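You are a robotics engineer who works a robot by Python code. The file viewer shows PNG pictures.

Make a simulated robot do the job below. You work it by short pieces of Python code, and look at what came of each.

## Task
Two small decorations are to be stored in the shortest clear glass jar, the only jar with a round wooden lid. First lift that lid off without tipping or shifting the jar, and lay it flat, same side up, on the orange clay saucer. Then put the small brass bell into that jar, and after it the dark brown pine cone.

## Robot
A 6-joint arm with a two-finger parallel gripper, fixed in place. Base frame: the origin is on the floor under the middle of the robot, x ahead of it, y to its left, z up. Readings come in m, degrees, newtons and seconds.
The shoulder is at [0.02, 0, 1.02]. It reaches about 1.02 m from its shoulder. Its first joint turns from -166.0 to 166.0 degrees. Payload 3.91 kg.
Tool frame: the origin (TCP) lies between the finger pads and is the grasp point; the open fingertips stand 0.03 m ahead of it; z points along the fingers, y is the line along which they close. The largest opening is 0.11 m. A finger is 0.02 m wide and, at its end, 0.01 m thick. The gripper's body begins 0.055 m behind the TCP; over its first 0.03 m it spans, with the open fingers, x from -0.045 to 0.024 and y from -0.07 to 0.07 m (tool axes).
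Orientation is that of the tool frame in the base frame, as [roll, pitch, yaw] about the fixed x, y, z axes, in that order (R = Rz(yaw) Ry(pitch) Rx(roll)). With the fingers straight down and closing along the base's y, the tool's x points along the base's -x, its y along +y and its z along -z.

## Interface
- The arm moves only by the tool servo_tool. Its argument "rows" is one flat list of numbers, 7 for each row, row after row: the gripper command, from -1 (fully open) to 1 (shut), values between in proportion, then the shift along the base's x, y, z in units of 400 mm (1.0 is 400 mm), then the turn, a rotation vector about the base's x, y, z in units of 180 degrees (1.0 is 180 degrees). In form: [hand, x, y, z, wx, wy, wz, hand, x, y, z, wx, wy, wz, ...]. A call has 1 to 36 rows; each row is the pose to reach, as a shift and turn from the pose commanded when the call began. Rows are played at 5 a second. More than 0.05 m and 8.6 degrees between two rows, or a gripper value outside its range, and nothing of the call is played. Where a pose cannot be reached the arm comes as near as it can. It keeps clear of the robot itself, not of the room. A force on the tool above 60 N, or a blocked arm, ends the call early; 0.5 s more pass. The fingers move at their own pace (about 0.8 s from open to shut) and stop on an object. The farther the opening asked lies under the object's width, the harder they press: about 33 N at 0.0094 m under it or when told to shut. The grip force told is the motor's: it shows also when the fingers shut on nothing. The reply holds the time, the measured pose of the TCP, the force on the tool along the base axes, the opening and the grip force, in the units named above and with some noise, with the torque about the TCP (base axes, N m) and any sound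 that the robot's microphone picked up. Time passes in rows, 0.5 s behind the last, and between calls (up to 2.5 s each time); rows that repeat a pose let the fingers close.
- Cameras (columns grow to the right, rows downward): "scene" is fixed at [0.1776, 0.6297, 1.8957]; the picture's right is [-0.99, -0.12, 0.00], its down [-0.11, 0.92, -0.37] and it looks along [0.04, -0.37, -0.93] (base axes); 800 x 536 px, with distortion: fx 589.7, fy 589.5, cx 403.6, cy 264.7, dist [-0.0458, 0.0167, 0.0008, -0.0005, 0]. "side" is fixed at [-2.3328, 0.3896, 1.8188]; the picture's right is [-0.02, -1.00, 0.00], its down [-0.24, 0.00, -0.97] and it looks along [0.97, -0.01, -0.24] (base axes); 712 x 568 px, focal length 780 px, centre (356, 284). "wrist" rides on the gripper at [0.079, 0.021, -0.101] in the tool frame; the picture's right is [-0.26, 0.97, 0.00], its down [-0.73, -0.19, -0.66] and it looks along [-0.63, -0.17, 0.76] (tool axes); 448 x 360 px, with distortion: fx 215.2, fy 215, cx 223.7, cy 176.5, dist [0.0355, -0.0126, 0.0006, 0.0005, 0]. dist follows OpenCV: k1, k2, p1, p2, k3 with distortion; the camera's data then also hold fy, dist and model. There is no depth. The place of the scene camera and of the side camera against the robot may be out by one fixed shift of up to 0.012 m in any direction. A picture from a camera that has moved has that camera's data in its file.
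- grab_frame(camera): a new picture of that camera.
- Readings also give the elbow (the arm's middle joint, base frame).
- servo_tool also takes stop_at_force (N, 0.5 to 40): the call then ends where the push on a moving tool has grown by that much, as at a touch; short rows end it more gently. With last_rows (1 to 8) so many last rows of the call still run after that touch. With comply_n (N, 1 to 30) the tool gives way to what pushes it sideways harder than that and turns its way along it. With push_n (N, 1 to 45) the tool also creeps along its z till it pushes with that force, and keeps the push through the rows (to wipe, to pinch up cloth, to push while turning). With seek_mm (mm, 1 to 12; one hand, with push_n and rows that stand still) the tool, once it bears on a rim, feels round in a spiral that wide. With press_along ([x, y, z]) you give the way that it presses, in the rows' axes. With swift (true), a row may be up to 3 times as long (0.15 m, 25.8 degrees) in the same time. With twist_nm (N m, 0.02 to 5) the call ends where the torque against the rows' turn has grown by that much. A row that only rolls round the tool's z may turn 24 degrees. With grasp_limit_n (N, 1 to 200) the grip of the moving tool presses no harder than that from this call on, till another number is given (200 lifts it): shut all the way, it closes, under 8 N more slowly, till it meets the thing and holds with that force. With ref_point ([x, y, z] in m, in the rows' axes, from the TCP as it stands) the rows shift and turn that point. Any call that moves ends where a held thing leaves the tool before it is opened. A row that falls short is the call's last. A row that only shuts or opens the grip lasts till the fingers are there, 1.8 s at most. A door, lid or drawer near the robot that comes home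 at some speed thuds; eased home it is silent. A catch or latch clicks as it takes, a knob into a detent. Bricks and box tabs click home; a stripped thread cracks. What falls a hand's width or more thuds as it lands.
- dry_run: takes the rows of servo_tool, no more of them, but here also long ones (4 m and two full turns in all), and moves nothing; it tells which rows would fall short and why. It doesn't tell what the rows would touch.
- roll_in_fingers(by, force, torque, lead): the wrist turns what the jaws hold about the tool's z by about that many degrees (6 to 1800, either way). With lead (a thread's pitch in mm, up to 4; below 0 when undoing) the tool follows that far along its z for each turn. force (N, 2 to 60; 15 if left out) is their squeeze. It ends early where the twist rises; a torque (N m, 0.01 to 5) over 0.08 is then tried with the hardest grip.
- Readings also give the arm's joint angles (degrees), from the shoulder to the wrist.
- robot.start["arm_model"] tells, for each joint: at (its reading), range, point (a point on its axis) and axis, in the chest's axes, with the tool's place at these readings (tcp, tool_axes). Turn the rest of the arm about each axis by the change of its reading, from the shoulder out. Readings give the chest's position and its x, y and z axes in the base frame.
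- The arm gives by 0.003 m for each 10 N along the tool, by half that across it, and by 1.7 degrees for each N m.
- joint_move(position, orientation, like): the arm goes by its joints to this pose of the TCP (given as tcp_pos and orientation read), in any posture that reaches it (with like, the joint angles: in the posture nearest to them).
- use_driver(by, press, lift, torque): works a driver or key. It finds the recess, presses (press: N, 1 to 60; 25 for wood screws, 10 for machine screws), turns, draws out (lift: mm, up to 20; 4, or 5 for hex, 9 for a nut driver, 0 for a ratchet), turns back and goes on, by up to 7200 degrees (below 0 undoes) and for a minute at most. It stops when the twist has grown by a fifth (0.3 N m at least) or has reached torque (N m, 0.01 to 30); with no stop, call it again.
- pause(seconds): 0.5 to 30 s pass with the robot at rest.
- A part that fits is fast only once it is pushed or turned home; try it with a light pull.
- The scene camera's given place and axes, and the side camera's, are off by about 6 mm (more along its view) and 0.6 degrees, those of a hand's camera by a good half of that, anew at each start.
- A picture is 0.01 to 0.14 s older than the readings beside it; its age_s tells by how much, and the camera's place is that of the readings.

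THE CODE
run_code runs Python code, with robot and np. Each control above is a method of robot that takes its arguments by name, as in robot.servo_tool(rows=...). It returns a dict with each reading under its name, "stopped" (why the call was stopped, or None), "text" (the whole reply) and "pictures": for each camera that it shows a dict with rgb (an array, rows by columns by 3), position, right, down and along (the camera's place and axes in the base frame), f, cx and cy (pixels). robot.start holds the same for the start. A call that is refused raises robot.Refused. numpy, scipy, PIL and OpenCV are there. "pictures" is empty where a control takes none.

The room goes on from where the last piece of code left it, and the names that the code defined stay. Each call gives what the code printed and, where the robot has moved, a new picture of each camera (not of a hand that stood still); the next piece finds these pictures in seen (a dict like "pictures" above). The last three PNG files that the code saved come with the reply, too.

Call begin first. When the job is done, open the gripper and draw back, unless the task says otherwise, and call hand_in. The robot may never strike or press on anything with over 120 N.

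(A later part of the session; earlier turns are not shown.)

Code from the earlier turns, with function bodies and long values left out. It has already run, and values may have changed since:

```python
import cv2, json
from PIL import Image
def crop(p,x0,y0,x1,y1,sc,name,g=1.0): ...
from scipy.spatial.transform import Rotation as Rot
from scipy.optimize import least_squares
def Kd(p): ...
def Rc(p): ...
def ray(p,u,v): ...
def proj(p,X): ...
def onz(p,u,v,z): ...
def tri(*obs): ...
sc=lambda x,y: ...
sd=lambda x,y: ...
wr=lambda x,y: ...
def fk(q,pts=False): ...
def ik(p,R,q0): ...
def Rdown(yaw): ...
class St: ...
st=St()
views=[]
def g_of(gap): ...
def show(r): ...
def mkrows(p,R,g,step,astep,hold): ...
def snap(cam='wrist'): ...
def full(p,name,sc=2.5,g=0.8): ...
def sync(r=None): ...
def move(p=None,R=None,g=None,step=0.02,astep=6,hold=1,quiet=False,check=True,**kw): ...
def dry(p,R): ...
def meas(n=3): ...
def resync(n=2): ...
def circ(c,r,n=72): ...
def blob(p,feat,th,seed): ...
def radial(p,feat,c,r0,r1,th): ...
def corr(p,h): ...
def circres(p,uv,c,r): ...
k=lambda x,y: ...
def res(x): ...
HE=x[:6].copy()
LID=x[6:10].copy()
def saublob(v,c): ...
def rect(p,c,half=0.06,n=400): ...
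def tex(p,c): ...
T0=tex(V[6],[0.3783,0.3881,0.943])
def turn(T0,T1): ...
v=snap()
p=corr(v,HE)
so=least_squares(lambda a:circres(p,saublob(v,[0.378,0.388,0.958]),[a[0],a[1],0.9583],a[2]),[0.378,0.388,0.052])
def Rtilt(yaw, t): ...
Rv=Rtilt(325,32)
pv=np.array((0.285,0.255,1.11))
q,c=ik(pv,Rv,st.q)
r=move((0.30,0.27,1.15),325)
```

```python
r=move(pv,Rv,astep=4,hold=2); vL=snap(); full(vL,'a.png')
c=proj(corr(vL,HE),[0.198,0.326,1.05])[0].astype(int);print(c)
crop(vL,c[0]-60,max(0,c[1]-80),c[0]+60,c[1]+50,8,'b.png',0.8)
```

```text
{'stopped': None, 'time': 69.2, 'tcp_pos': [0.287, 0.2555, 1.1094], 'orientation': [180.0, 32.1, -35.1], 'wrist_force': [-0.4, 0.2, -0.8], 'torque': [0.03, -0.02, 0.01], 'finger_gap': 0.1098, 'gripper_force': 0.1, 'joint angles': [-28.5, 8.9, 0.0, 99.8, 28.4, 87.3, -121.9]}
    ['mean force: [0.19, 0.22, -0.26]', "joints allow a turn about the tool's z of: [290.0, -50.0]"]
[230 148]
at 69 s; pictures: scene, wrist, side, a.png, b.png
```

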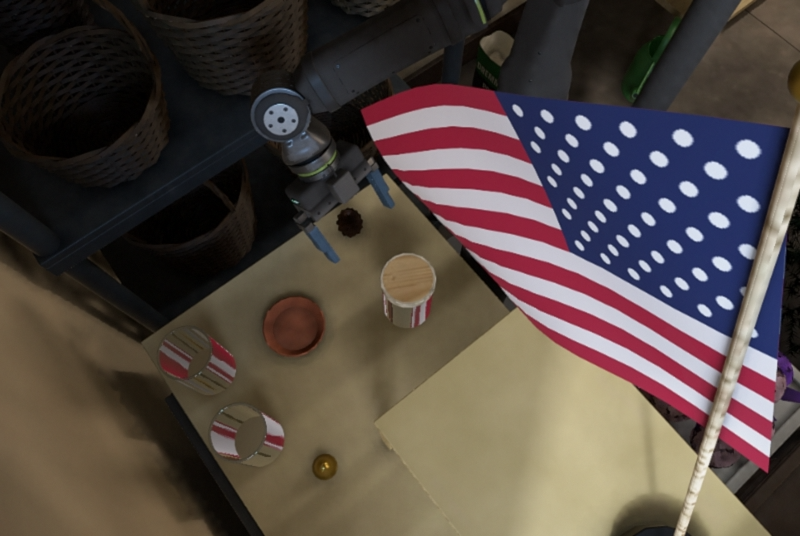

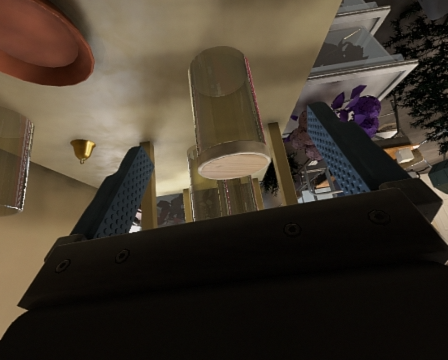

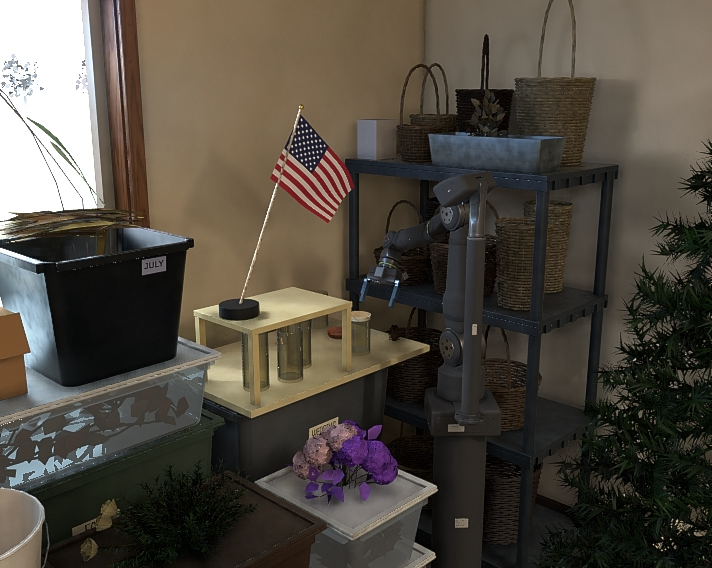

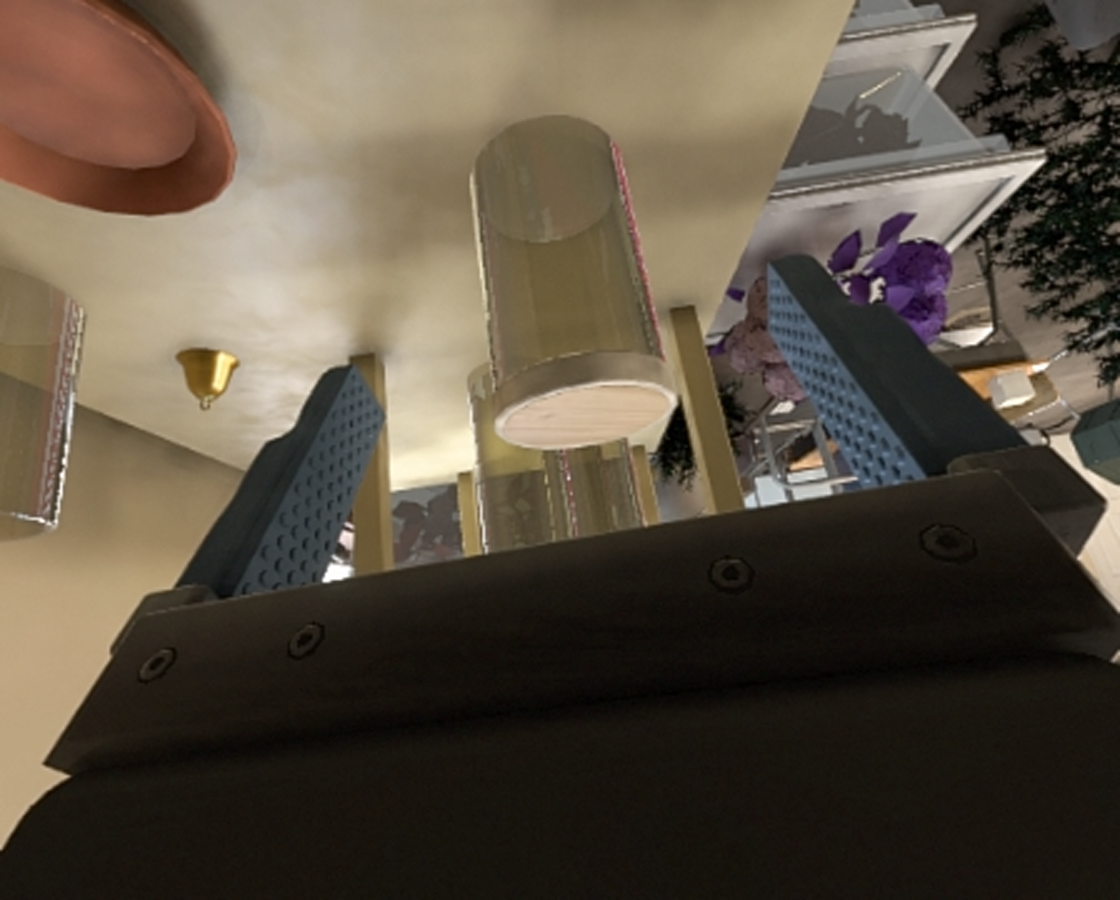

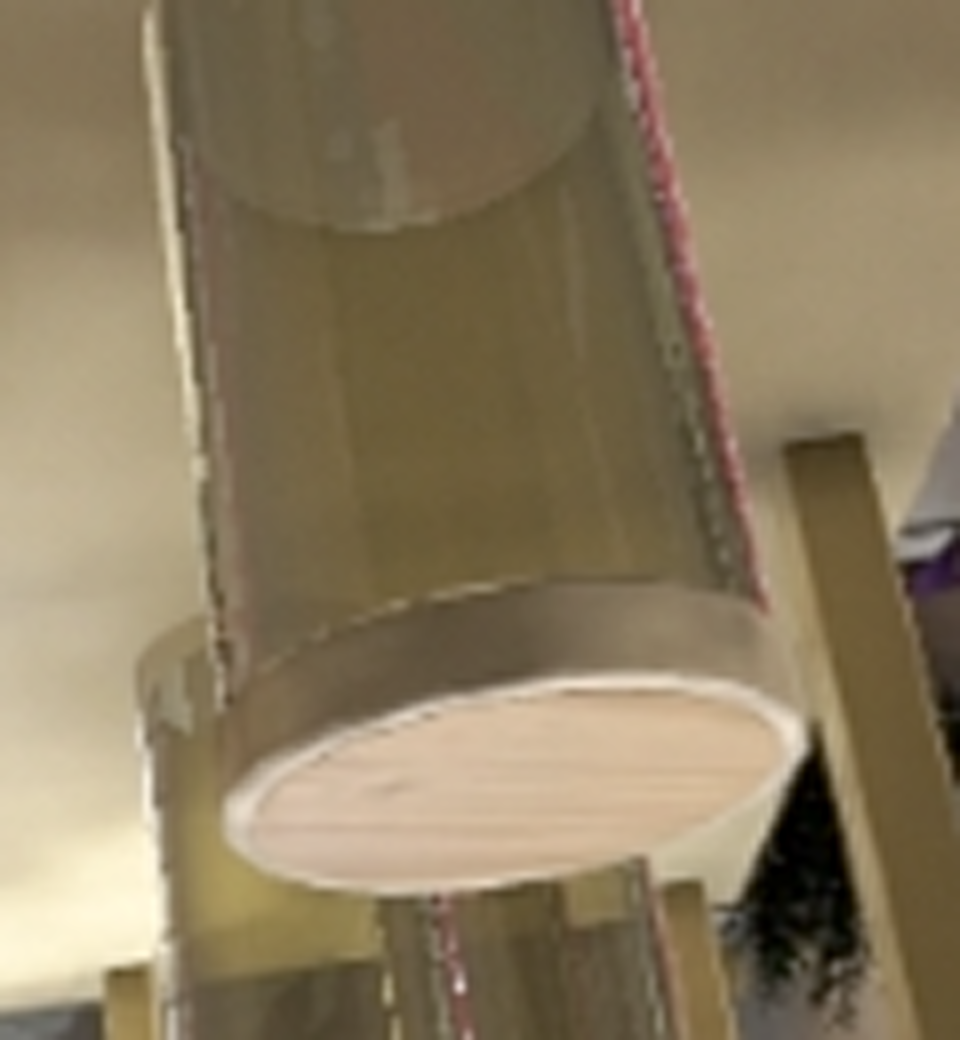

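```python
p=corr(vL,HE); x0_,y0_=c[0]-60,max(0,c[1]-80)
kk=lambda x,y:np.array([x0_+(x+.5)/8-.5,y0_+(y+.5)/8-.5])
top=np.array([kk(*a) for a in [(222,825),(260,775),(350,725),(480,688),(620,672),(730,682),(790,708),(808,740),(770,792),(680,840),(560,878),(430,893),(310,886),(245,858)]])
bot=np.array([kk(*a) for a in [(225,705),(270,662),(380,610),(480,587),(600,578),(700,587),(770,615)]])
a1=least_squares(lambda a:circres(p,top,[a[0],a[1],a[2]],a[3]),[0.198,0.326,1.074,0.042]);print(a1.x,a1.fun.round(1))
a1=least_squares(lambda a:np.r_[circres(p,top,[a[0],a[1],a[2]],a[3]),(a[:2]-LID[:2])/0.0005],[0.198,0.326,1.074,0.042]);print(a1.x,a1.fun.round(1))
a2=least_squares(lambda a:circres(p,bot,[a1.x[0],a1.x[1],a[0]],a[1]),[1.06,0.042]);print(a2.x,a2.fun.round(1))
a2=least_squares(lambda a:circres(p,bot,[a1.x[0],a1.x[1],a[0]],a1.x[3]),[1.06]);print(a2.x,a2.fun.round(1))
im=cv2.resize(vL['rgb'],None,fx=6,fy=6,interpolation=cv2.INTER_CUBIC)
for z,rr in[(0.9385,0.041),(0.9435,0.038),(1.0,0.041),(1.05,0.041)]:
    for u in proj(p,circ([a1.x[0],a1.x[1],z],rr,48)): cv2.circle(im,tuple(((u+.5)*6-.5).round().astype(int).tolist()),2,(0,255,0),-1)
Image.fromarray(im[200:1150,1000:1750]).save('a.png')
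crop(vL,55,125,115,175,14,'b.png',0.8)
```

```text
[-1.8485  2.1426  0.1158  0.5313] [-0.2  0.3  0.  -0.1 -0.2 -0.1  0.1  0.   0.2  0.1 -0.4 -0.2 -0.2  0.3]
[0.1979 0.3261 1.0742 0.0418] [ 0.3  0.5  0.1 -0.1 -0.3 -0.3 -0.3 -0.4  0.1  0.1 -0.4 -0.2 -0.1  0.6
 -0.5 -0.6]
[1.0612 0.0421] [ 0.4  0.1 -0.2 -0.1  0.1 -0.  -0.4]
[1.061] [ 0.3  0.1 -0.1 -0.   0.2 -0.  -0.5]
at 69 s; pictures: a.png, b.png
```

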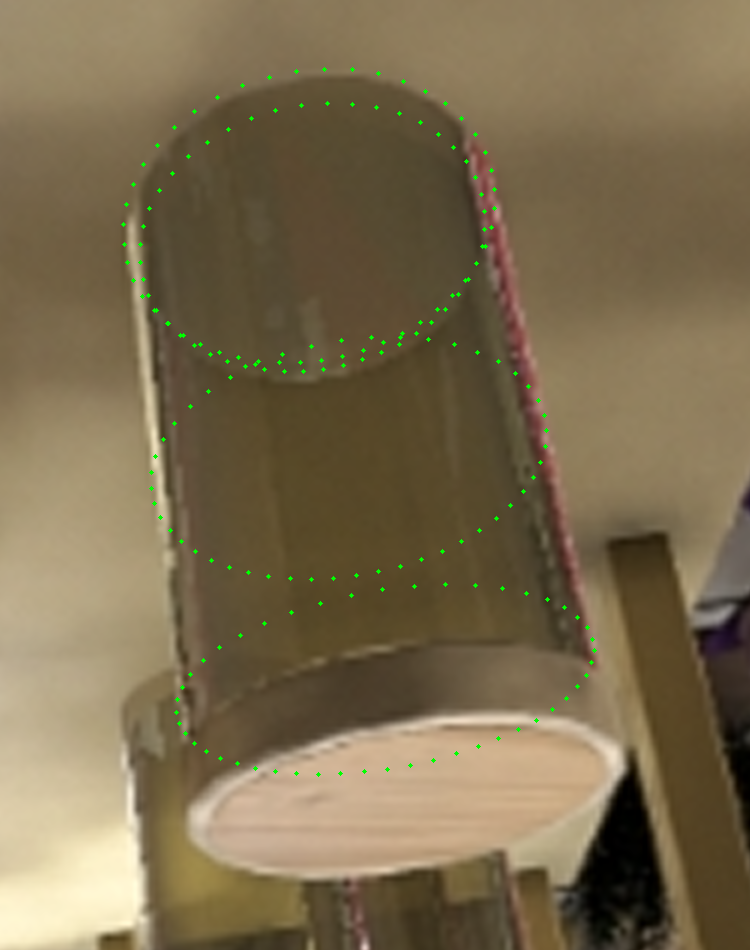

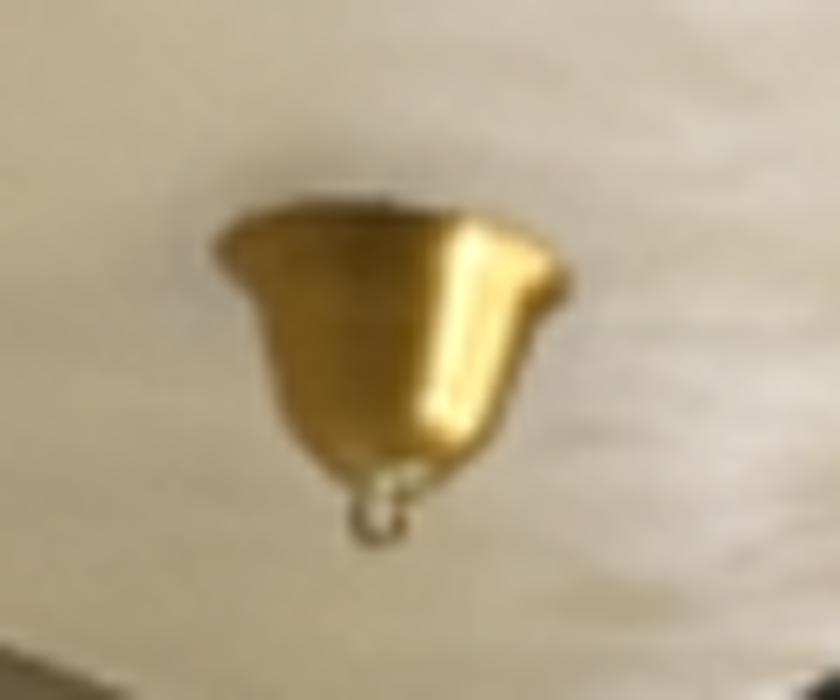

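```python
r=move((0.28,0.26,1.15),325,astep=4,quiet=True)
r=move((0.198,0.3262,1.15),240,quiet=True)
resync(2); print(st.p,Rot.from_matrix(st.R).as_euler('xyz',degrees=True))
r=move((0.198,0.3262,1.117),240,step=0.005,hold=2)
def lidfit(n=3,c=(0.198,0.326,1.0742),free=False):
    out=[]
    for i in range(n):
        v=snap(); p=corr(v,HE); im=v['rgb'].astype(float)
        f2=(im[...,0]-im[...,2])/(im[...,0]+im[...,2]+10)
        u=radial(p,f2,c,0.02,0.045,0.72)
        so=least_squares(lambda a:circres(p,u,[a[0],a[1],a[2] if free else c[2]],0.038 if free else a[2]),[c[0],c[1],c[2] if free else 0.038],loss='soft_l1');out.append(so.x)
    print(np.array(out),len(u)); return np.mean(out,0),v
L,v=lidfit(); full(v,'a.png'); L2,v=lidfit(free=True); print(meas(2)[0])
```

```text
[0.1996 0.3267 1.15  ] [-179.6   -0.1 -120. ]
{'stopped': None, 'time': 79.1, 'tcp_pos': [0.1978, 0.325, 1.1166], 'orientation': [180.0, -0.1, -120.0], 'wrist_force': [-0.8, -0.4, -0.1], 'torque': [0.03, -0.01, 0.01], 'finger_gap': 0.1098, 'gripper_force': 0.1, 'joint angles': [-61.4, 2.5, 0.0, 100.5, 0.0, 77.1, 1.4]}
    ['mean force: [0.07, 0.02, -0.07]', "joints allow a turn about the tool's z of: [170.0, -170.0]"]
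[[0.1965 0.3245 0.0377]
 [0.1966 0.3245 0.0376]
 [0.1966 0.3245 0.0376]] 60
[[0.1971 0.325  1.0729]
 [0.1971 0.325  1.0729]
 [0.1971 0.325  1.0729]] 60
[0.1978 0.325  1.1167]
at 80 s; pictures: scene, wrist, side, a.png
```

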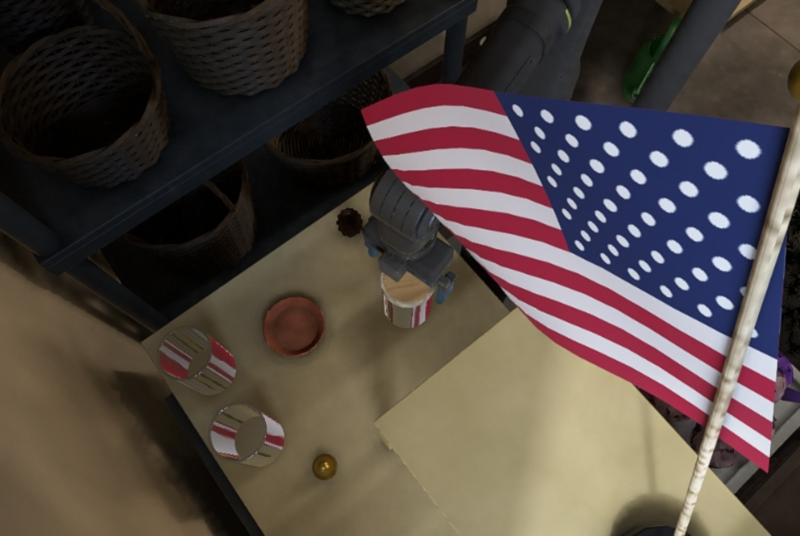

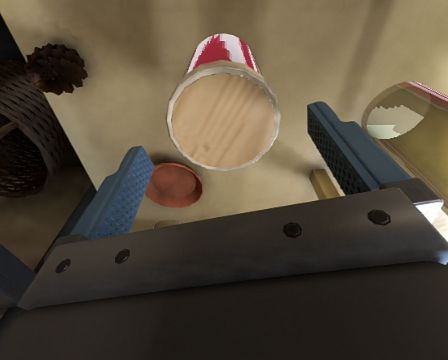

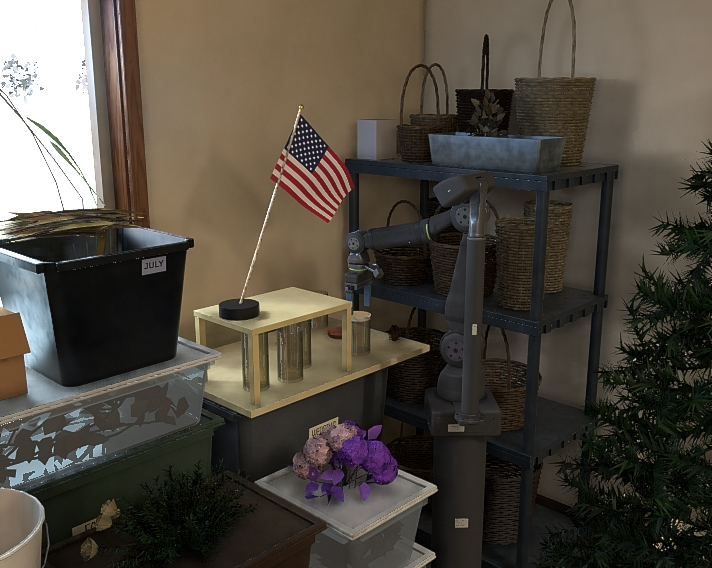

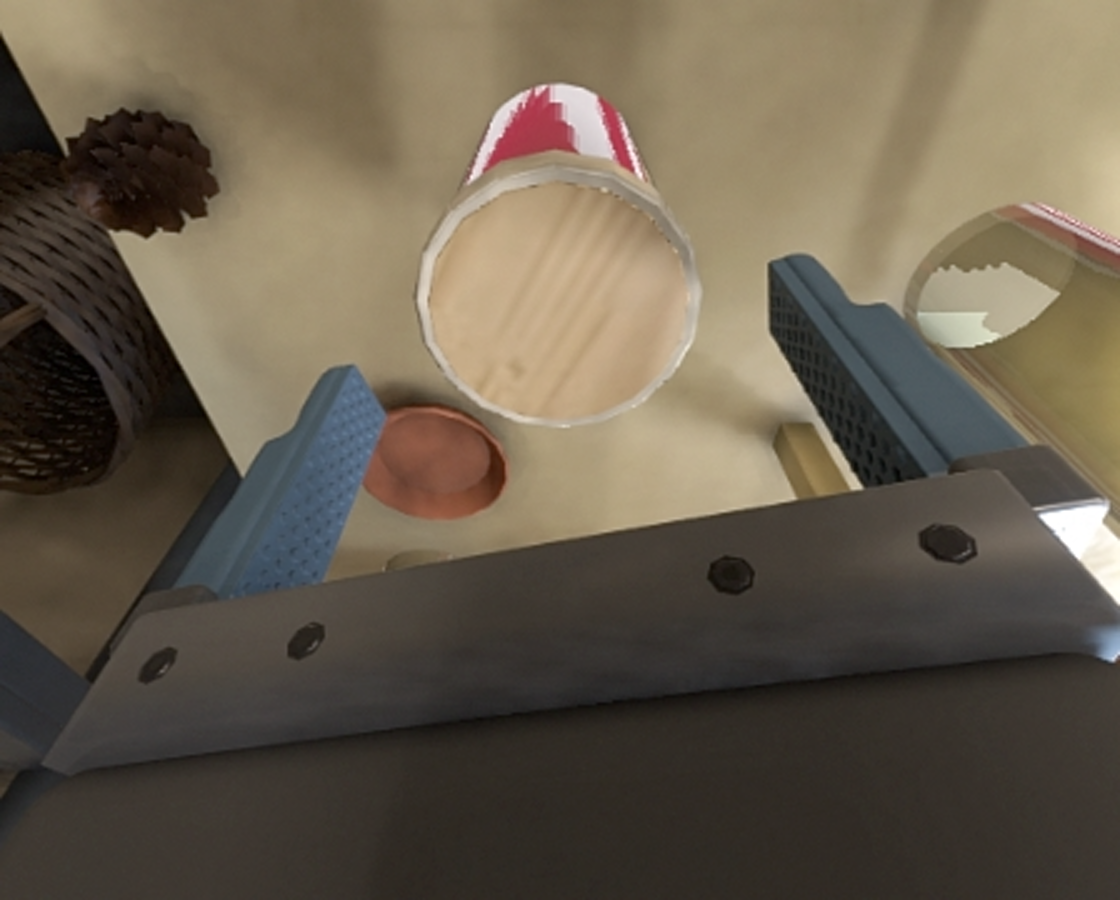

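```python
def toolcam(v):
    Rt=Rot.from_euler('xyz',v['ori'],degrees=True).as_matrix(); q=dict(v)
    q['position']=Rt.T@(v['position']-v['tcp'])
    for k_ in('right','down','along'): q[k_]=Rt.T@v[k_]
    return q
for i,v_ in enumerate(views):
    t=toolcam(v_); print(i,v_['tcp'],t['position'],t['along'])
```

```text
0 [0.2793 0.2405 1.2463] [ 0.0757  0.0192 -0.1003] [-0.6327 -0.1668  0.7563]
1 [0.2601 0.3    1.1787] [ 0.0778  0.0203 -0.1007] [-0.6354 -0.1687  0.7536]
2 [0.2068 0.3355 1.1597] [ 0.0792  0.0216 -0.1007] [-0.6328 -0.1694  0.7555]
3 [0.2069 0.3353 1.1599] [ 0.0791  0.0211 -0.101 ] [-0.6318 -0.1717  0.7558]
4 [0.1993 0.3352 1.1601] [ 0.0775  0.0208 -0.0993] [-0.6333 -0.1701  0.755 ]
5 [0.3786 0.3893 1.0493] [ 0.0785  0.0188 -0.102 ] [-0.6328 -0.169   0.7557]
6 [0.3776 0.3869 1.0496] [ 0.0771  0.0209 -0.1015] [-0.6334 -0.169   0.7552]
7 [0.3447 0.4604 1.0708] [ 0.0769  0.0203 -0.1008] [-0.6336 -0.1704  0.7545]
8 [0.3359 0.4689 1.0521] [ 0.0784  0.0194 -0.0992] [-0.6336 -0.1695  0.7549]
9 [0.336  0.4688 1.0521] [ 0.081   0.0206 -0.101 ] [-0.6314 -0.1699  0.7567]
10 [0.3355 0.4672 1.0013] [ 0.0776  0.0206 -0.1009] [-0.6348 -0.1667  0.7545]
11 [0.3341 0.47   0.9768] [ 0.0798  0.0185 -0.1015] [-0.6336 -0.1676  0.7553]
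12 [0.335  0.4685 0.989 ] [ 0.0778  0.0199 -0.1008] [-0.6329 -0.1682  0.7557]
13 [0.3776 0.388  1.0484] [ 0.078   0.0204 -0.1014] [-0.6315 -0.1703  0.7564]
14 [0.287  0.2555 1.1094] [ 0.0787  0.0211 -0.1025] [-0.6332 -0.167   0.7557]
15 [0.1978 0.325  1.1166] [ 0.0786  0.0205 -0.1007] [-0.6334 -0.167   0.7556]
16 [0.1978 0.325  1.1166] [ 0.0786  0.0205 -0.1007] [-0.6334 -0.167   0.7556]
17 [0.1978 0.325  1.1166] [ 0.0786  0.0205 -0.1007] [-0.6334 -0.167   0.7556]
18 [0.1978 0.325  1.1166] [ 0.0786  0.0205 -0.1007] [-0.6334 -0.167   0.7556]
19 [0.1978 0.325  1.1166] [ 0.0786  0.0205 -0.1007] [-0.6334 -0.167   0.7556]
20 [0.1978 0.325  1.1166] [ 0.0786  0.0205 -0.1007] [-0.6334 -0.167   0.7556]
at 80 s; pictures: none, as the robot has not moved
```

```python
TC=toolcam(views[5]); ts=[toolcam(v_) for v_ in views[1:16]]
TC['position']=np.mean([t['position'] for t in ts],0)+HE[:3]
Rm=Rot.from_matrix([Rc(t).T for t in ts]).mean().as_matrix(); Rm=Rot.from_rotvec(HE[3:6]).as_matrix()@Rm
TC['right'],TC['down'],TC['along']=Rm.T; TC.pop('rgb'); print(TC['position'])
for i in (10,11,12):
    u=saublob(views[i],[0.336,0.468,0.96])
    so=least_squares(lambda a:circres(TC,u,a,0.0517),[0,0,0.03]);print(i,so.x,so.fun.std())
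def lidtool(v,z=0.04):
    im=v['rgb'].astype(float); f2=(im[...,0]-im[...,2])/(im[...,0]+im[...,2]+10)
    u=radial(TC,f2,[0,0,z],0.02,0.046,0.72)
    so=least_squares(lambda a:circres(TC,u,a,0.0378),[0,0,z],loss='soft_l1'); return so.x,so.fun.std().round(2),len(u)
print(lidtool(views[-1]))
def wcam(v):
    Rt=Rot.from_euler('xyz',v['ori'],degrees=True).as_matrix(); q=dict(v)
    q['position']=v['tcp']+Rt@TC['position']
    for k_ in('right','down','along'): q[k_]=Rt@TC[k_]
    return q
for uv in [(770,262),(770,333),(354,365),(386,415)]: print(onz(TC,*k(*uv),0.03))
```

```text
[ 0.0753  0.0197 -0.1009]
10 [-0.0003  0.0009  0.0428] 0.3411540438956114
11 [ 0.0004 -0.0008  0.0191] 0.41307626682179555
12 [ 0.0003 -0.0003  0.0192] 0.4416340281136034
(array([0.0005, 0.0002, 0.0426]), np.float64(0.56), 60)
[0.0084 0.057  0.03  ]
[-0.0123  0.0569  0.03  ]
[ 0.0077 -0.0581  0.03  ]
[-0.0112 -0.0577  0.03  ]
at 80 s; pictures: none, as the robot has not moved
```

```python
r=move(g=g_of(0.096),hold=4,quiet=True,grasp_limit_n=200)
r=move(st.p+[0,0,-0.0205],step=0.002,hold=2,stop_at_force=3)
v=snap(); full(v,'a.png'); print(lidtool(v,0.022))
```

```text
{'stopped': None, 'time': 84.9, 'tcp_pos': [0.1971, 0.3261, 1.0966], 'orientation': [180.0, -0.1, -120.0], 'wrist_force': [-0.4, 0.7, 0.4], 'torque': [-0.02, -0.02, 0.02], 'finger_gap': 0.0957, 'gripper_force': 0.0, 'joint angles': [-61.4, 3.4, 0.0, 102.6, 0.0, 74.0, 1.3]}
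    ['mean force: [-0.32, 0.17, -0.04]', "joints allow a turn about the tool's z of: [170.0, -170.0]"]
(array([0.0006, 0.0005, 0.0222]), np.float64(1.01), 60)
at 85 s; pictures: scene, wrist, side, a.png
```

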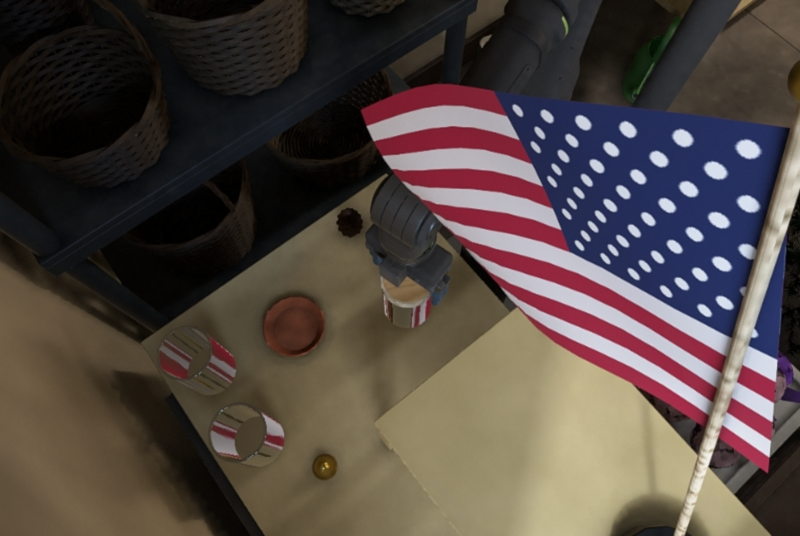

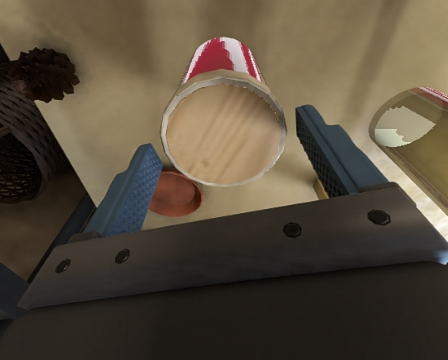

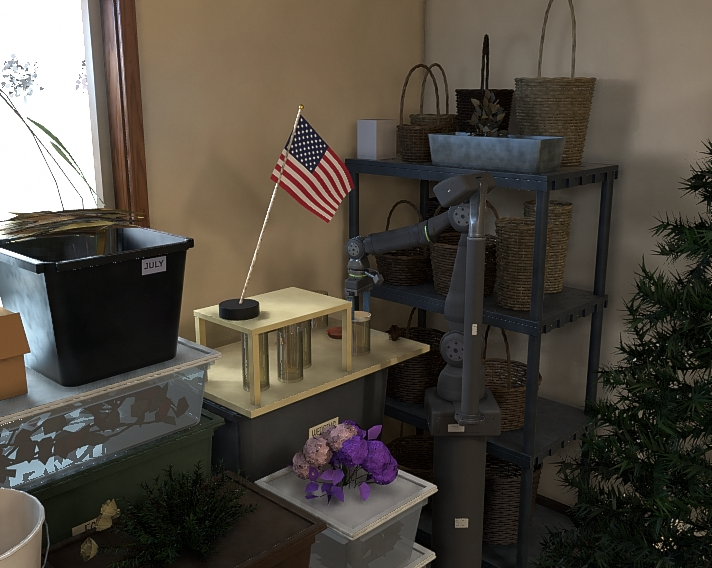

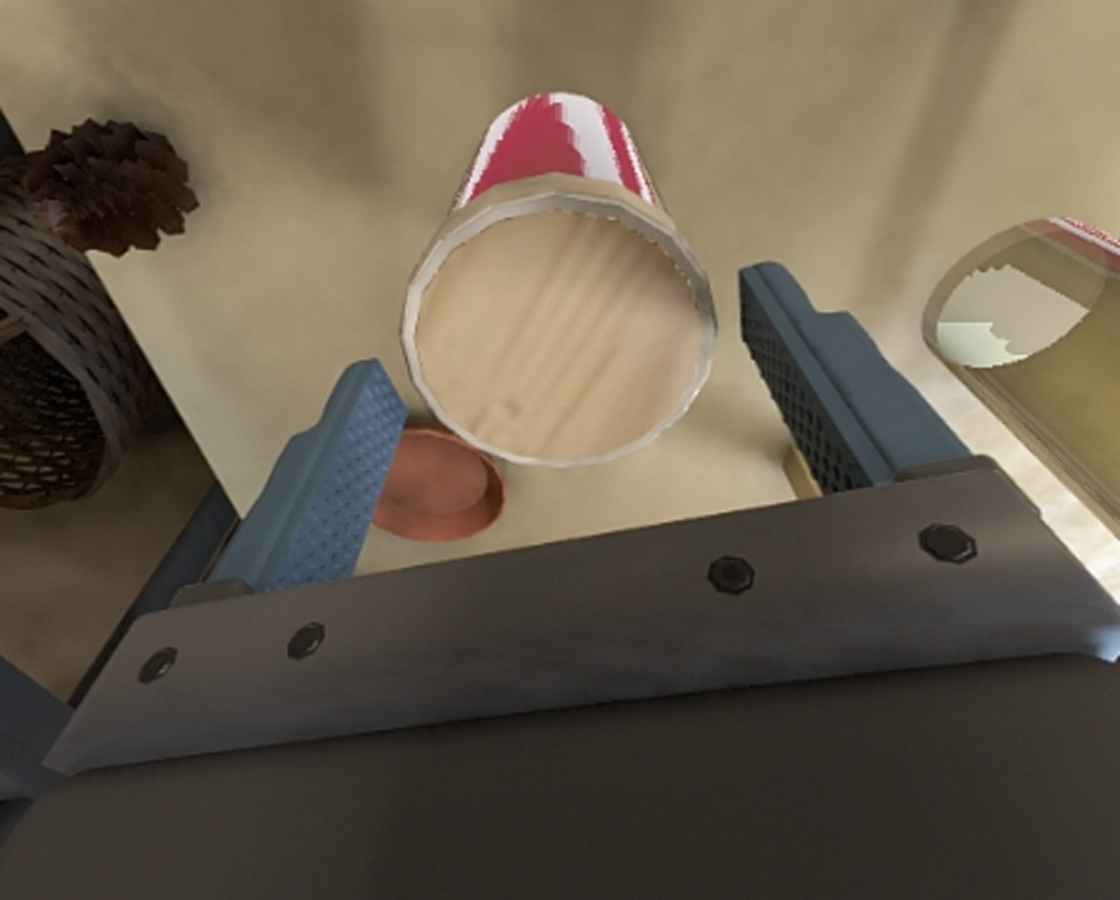

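```python
vpre=v
r=move(g=1,hold=9,grasp_limit_n=7.5)
v=snap(); full(v,'a.png'); print(lidtool(v,0.022))
r=robot.pause(seconds=1);show(r)
```

```text
{'stopped': None, 'time': 88.3, 'tcp_pos': [0.1972, 0.3251, 1.096], 'orientation': [180.0, -0.1, -120.0], 'wrist_force': [-0.4, 0.8, 0.4], 'torque': [-0.01, 0.0, 0.03], 'finger_gap': 0.0808, 'gripper_force': 8.5, 'joint angles': [-61.4, 3.4, 0.0, 102.7, 0.1, 73.9, 1.3]}
    ['mean force: [0.02, -0.13, -0.06]', "joints allow a turn about the tool's z of: [170.0, -170.0]"]
(array([ 0.0006, -0.    ,  0.0216]), np.float64(1.18), 60)
{'stopped': None, 'time': 89.3, 'tcp_pos': [0.1972, 0.3251, 1.096], 'orientation': [180.0, -0.1, -120.0], 'wrist_force': [0.3, -0.2, 0.0], 'torque': [-0.01, -0.02, -0.01], 'finger_gap': 0.0808, 'gripper_force': 8.2, 'joint angles': [-61.4, 3.4, 0.0, 102.7, 0.1, 73.9, 1.3]}
    ['mean force: [0.15, -0.06, -0.09]']
at 89 s; pictures: scene, wrist, side, a.png
```

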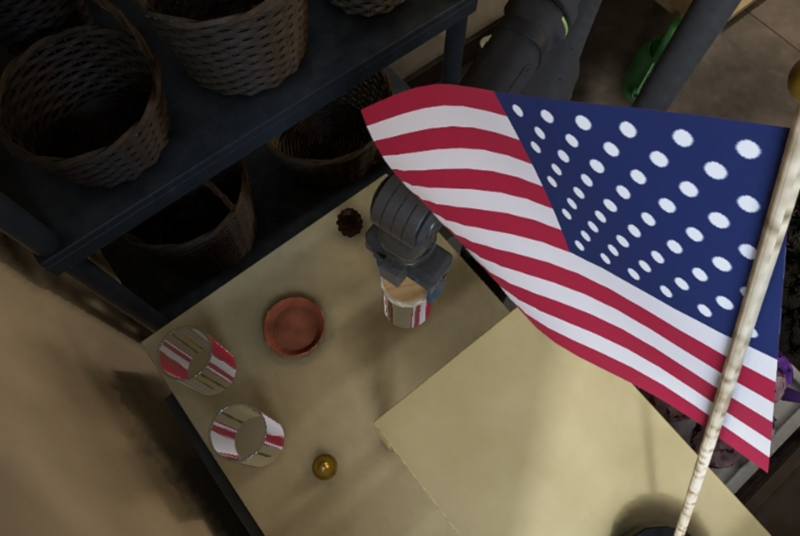

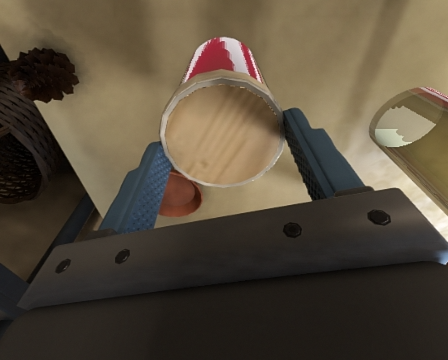

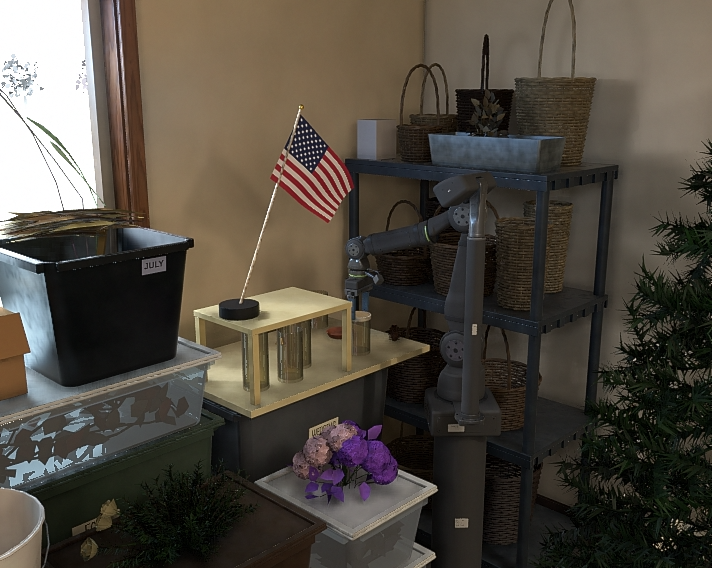

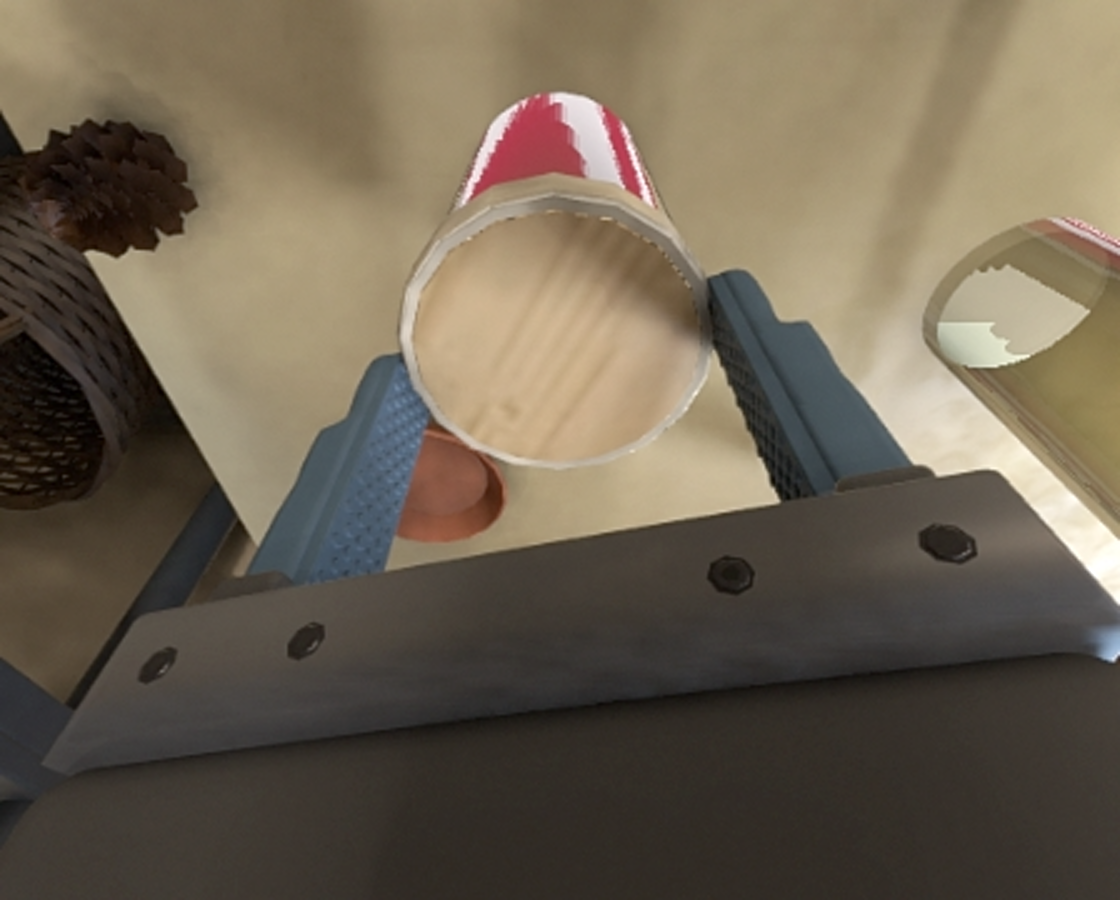

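```python
r=move(st.p+[0,0,0.005],step=0.0006,hold=4,stop_at_force=3)
v=snap(); full(v,'a.png'); print(lidtool(v,0.022))
r=robot.pause(seconds=1);show(r)
```

```text
{'stopped': None, 'time': 92.5, 'tcp_pos': [0.1974, 0.3254, 1.101], 'orientation': [180.0, -0.1, -120.0], 'wrist_force': [0.0, -0.8, -0.6], 'torque': [-0.02, -0.03, 0.01], 'finger_gap': 0.0808, 'gripper_force': 8.1, 'joint angles': [-61.4, 3.2, 0.0, 102.3, 0.0, 74.5, 1.4]}
    ['mean force: [-0.07, -0.13, -0.23]', "joints allow a turn about the tool's z of: [170.0, -170.0]"]
(array([0.0006, 0.    , 0.0216]), np.float64(1.08), 60)
{'stopped': None, 'time': 93.5, 'tcp_pos': [0.1974, 0.3254, 1.101], 'orientation': [180.0, -0.1, -120.0], 'wrist_force': [0.4, 0.1, 0.3], 'torque': [-0.01, -0.01, 0.02], 'finger_gap': 0.0808, 'gripper_force': 8.4, 'joint angles': [-61.4, 3.2, 0.0, 102.3, 0.0, 74.5, 1.4]}
    ['mean force: [0.2, 0.29, -0.75]']
at 94 s; pictures: scene, wrist, side, a.png
```

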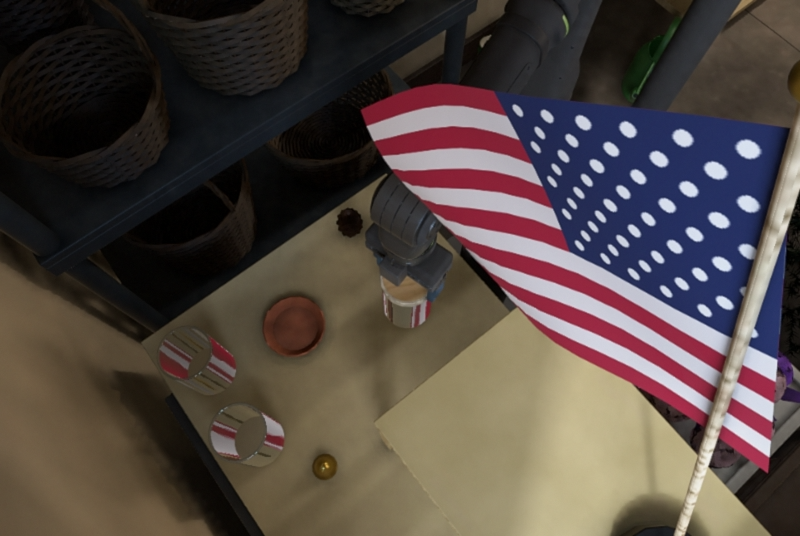

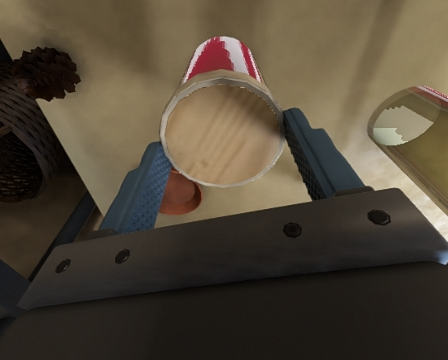

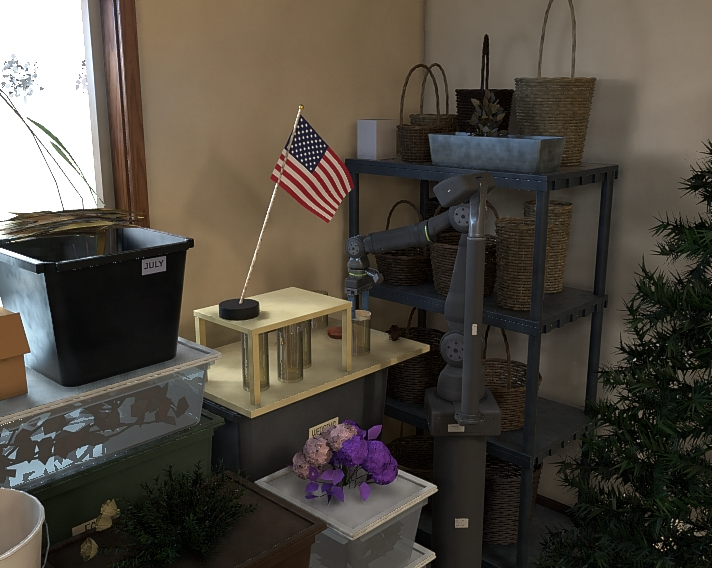

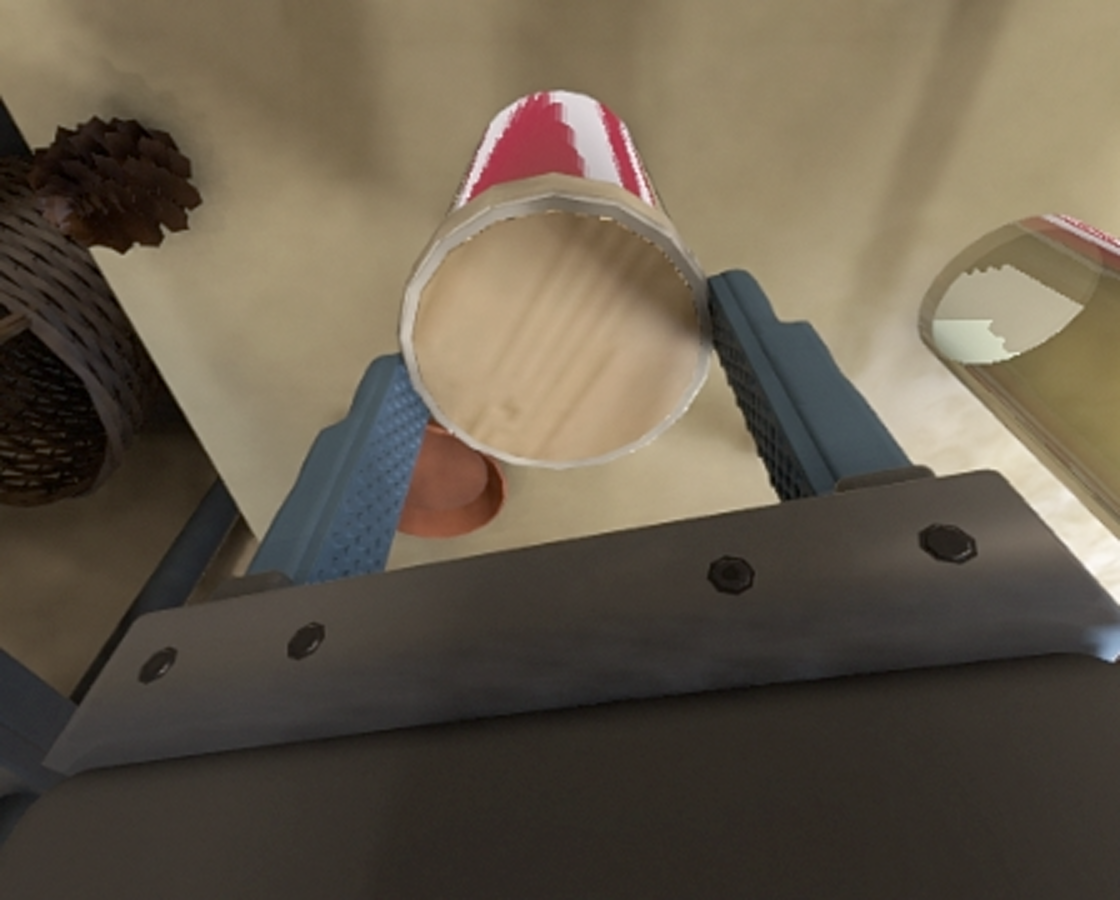

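```python
r=move(st.p+[0,0,0.015],step=0.0015,hold=1,stop_at_force=3,quiet=True)
r=move(st.p+[0,0,0.025],step=0.005,hold=3)
v=snap(); full(v,'a.png'); print(lidtool(v,0.022))
def avg(cam,n=5):
    ps=[]
    for i in range(n):
        robot.pause(seconds=0.5); ps.append(robot.grab_frame(camera=cam)['pictures'][cam])
    p=dict(ps[0]); p['rgb']=np.mean([q['rgb'] for q in ps],0).astype(np.uint8); return p
d=avg('side',3); crop(d,335,280,395,365,12,'b.png',0.8)
```

```text
{'stopped': None, 'time': 98.6, 'tcp_pos': [0.1977, 0.3263, 1.1411], 'orientation': [180.0, 0.0, -120.0], 'wrist_force': [0.4, 1.0, -0.9], 'torque': [0.01, 0.01, -0.01], 'finger_gap': 0.0808, 'gripper_force': 8.2, 'joint angles': [-61.5, 1.5, 0.0, 97.8, 0.0, 80.7, 1.4]}
    ['mean force: [0.18, -0.34, -0.37]', "joints allow a turn about the tool's z of: [170.0, -170.0]"]
(array([0.0006, 0.    , 0.0216]), np.float64(0.97), 60)
at 100 s; pictures: scene, wrist, side, a.png, b.png
```

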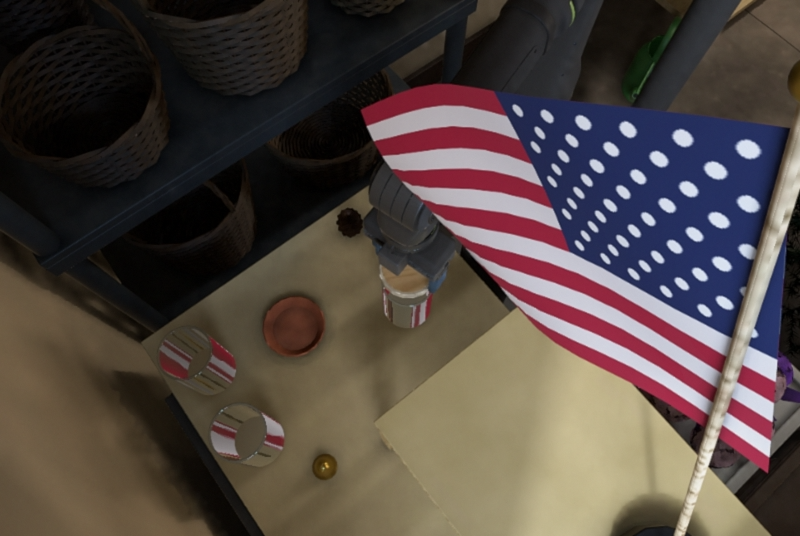

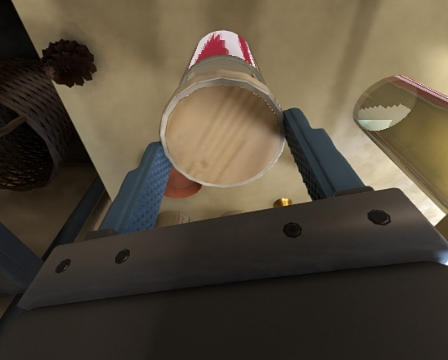

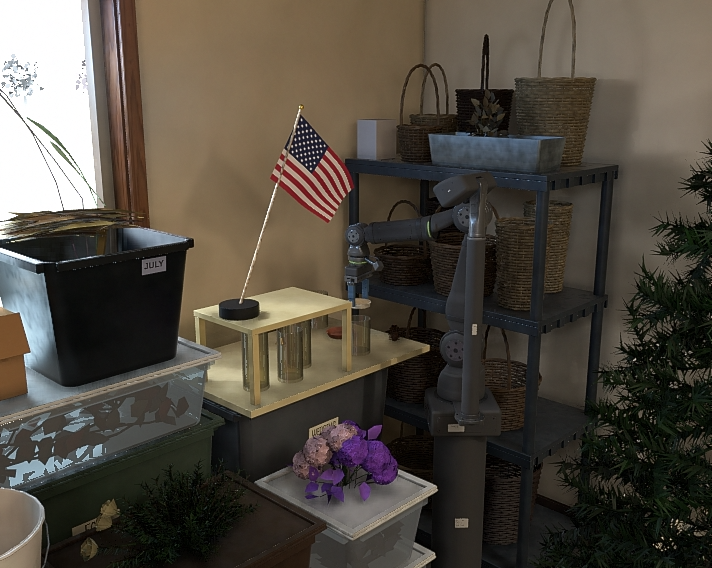

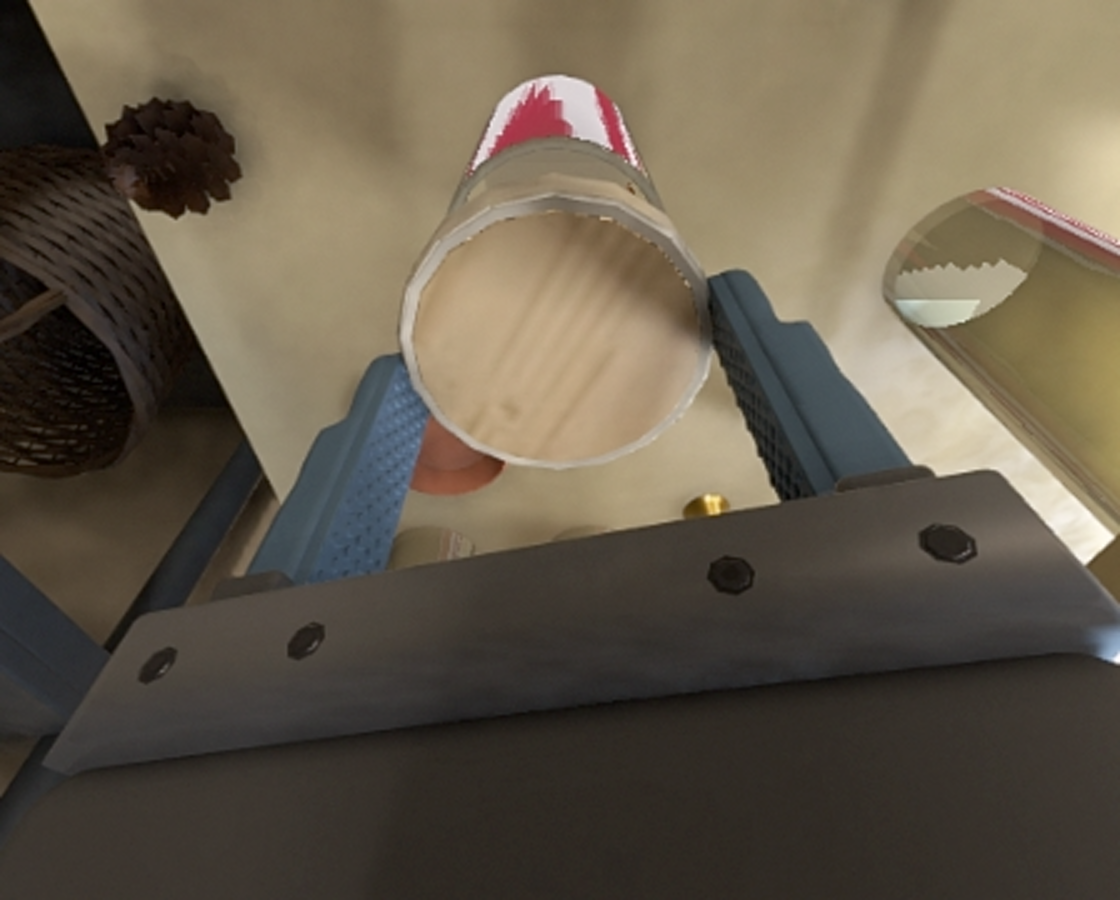

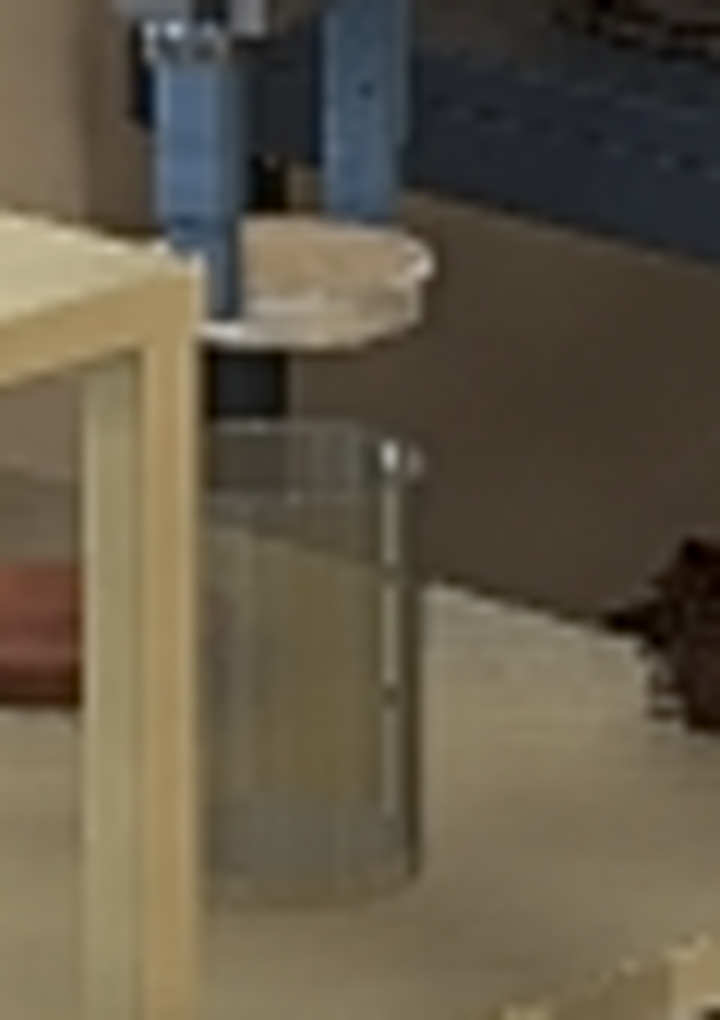

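```python
r=move((0.3778,0.388,1.14),240,step=0.012,hold=1,quiet=True)
r=move((0.3778,0.388,1.012),240,step=0.01,hold=3)
v=snap(); full(v,'a.png'); print(lidtool(v,0.022))
```

```text
{'stopped': None, 'time': 108.3, 'tcp_pos': [0.377, 0.3877, 1.0108], 'orientation': [180.0, -0.1, -120.0], 'wrist_force': [-0.1, 1.0, 0.2], 'torque': [-0.01, -0.01, 0.0], 'finger_gap': 0.0808, 'gripper_force': 8.0, 'joint angles': [-47.3, 28.3, 0.0, 85.3, 0.0, 66.5, -12.7]}
    ['mean force: [0.18, 0.19, -0.5]', "joints allow a turn about the tool's z of: [180.0, -160.0]"]
(array([ 0.    , -0.0004,  0.0224]), np.float64(0.87), 60)
at 108 s; pictures: scene, wrist, side, a.png
```

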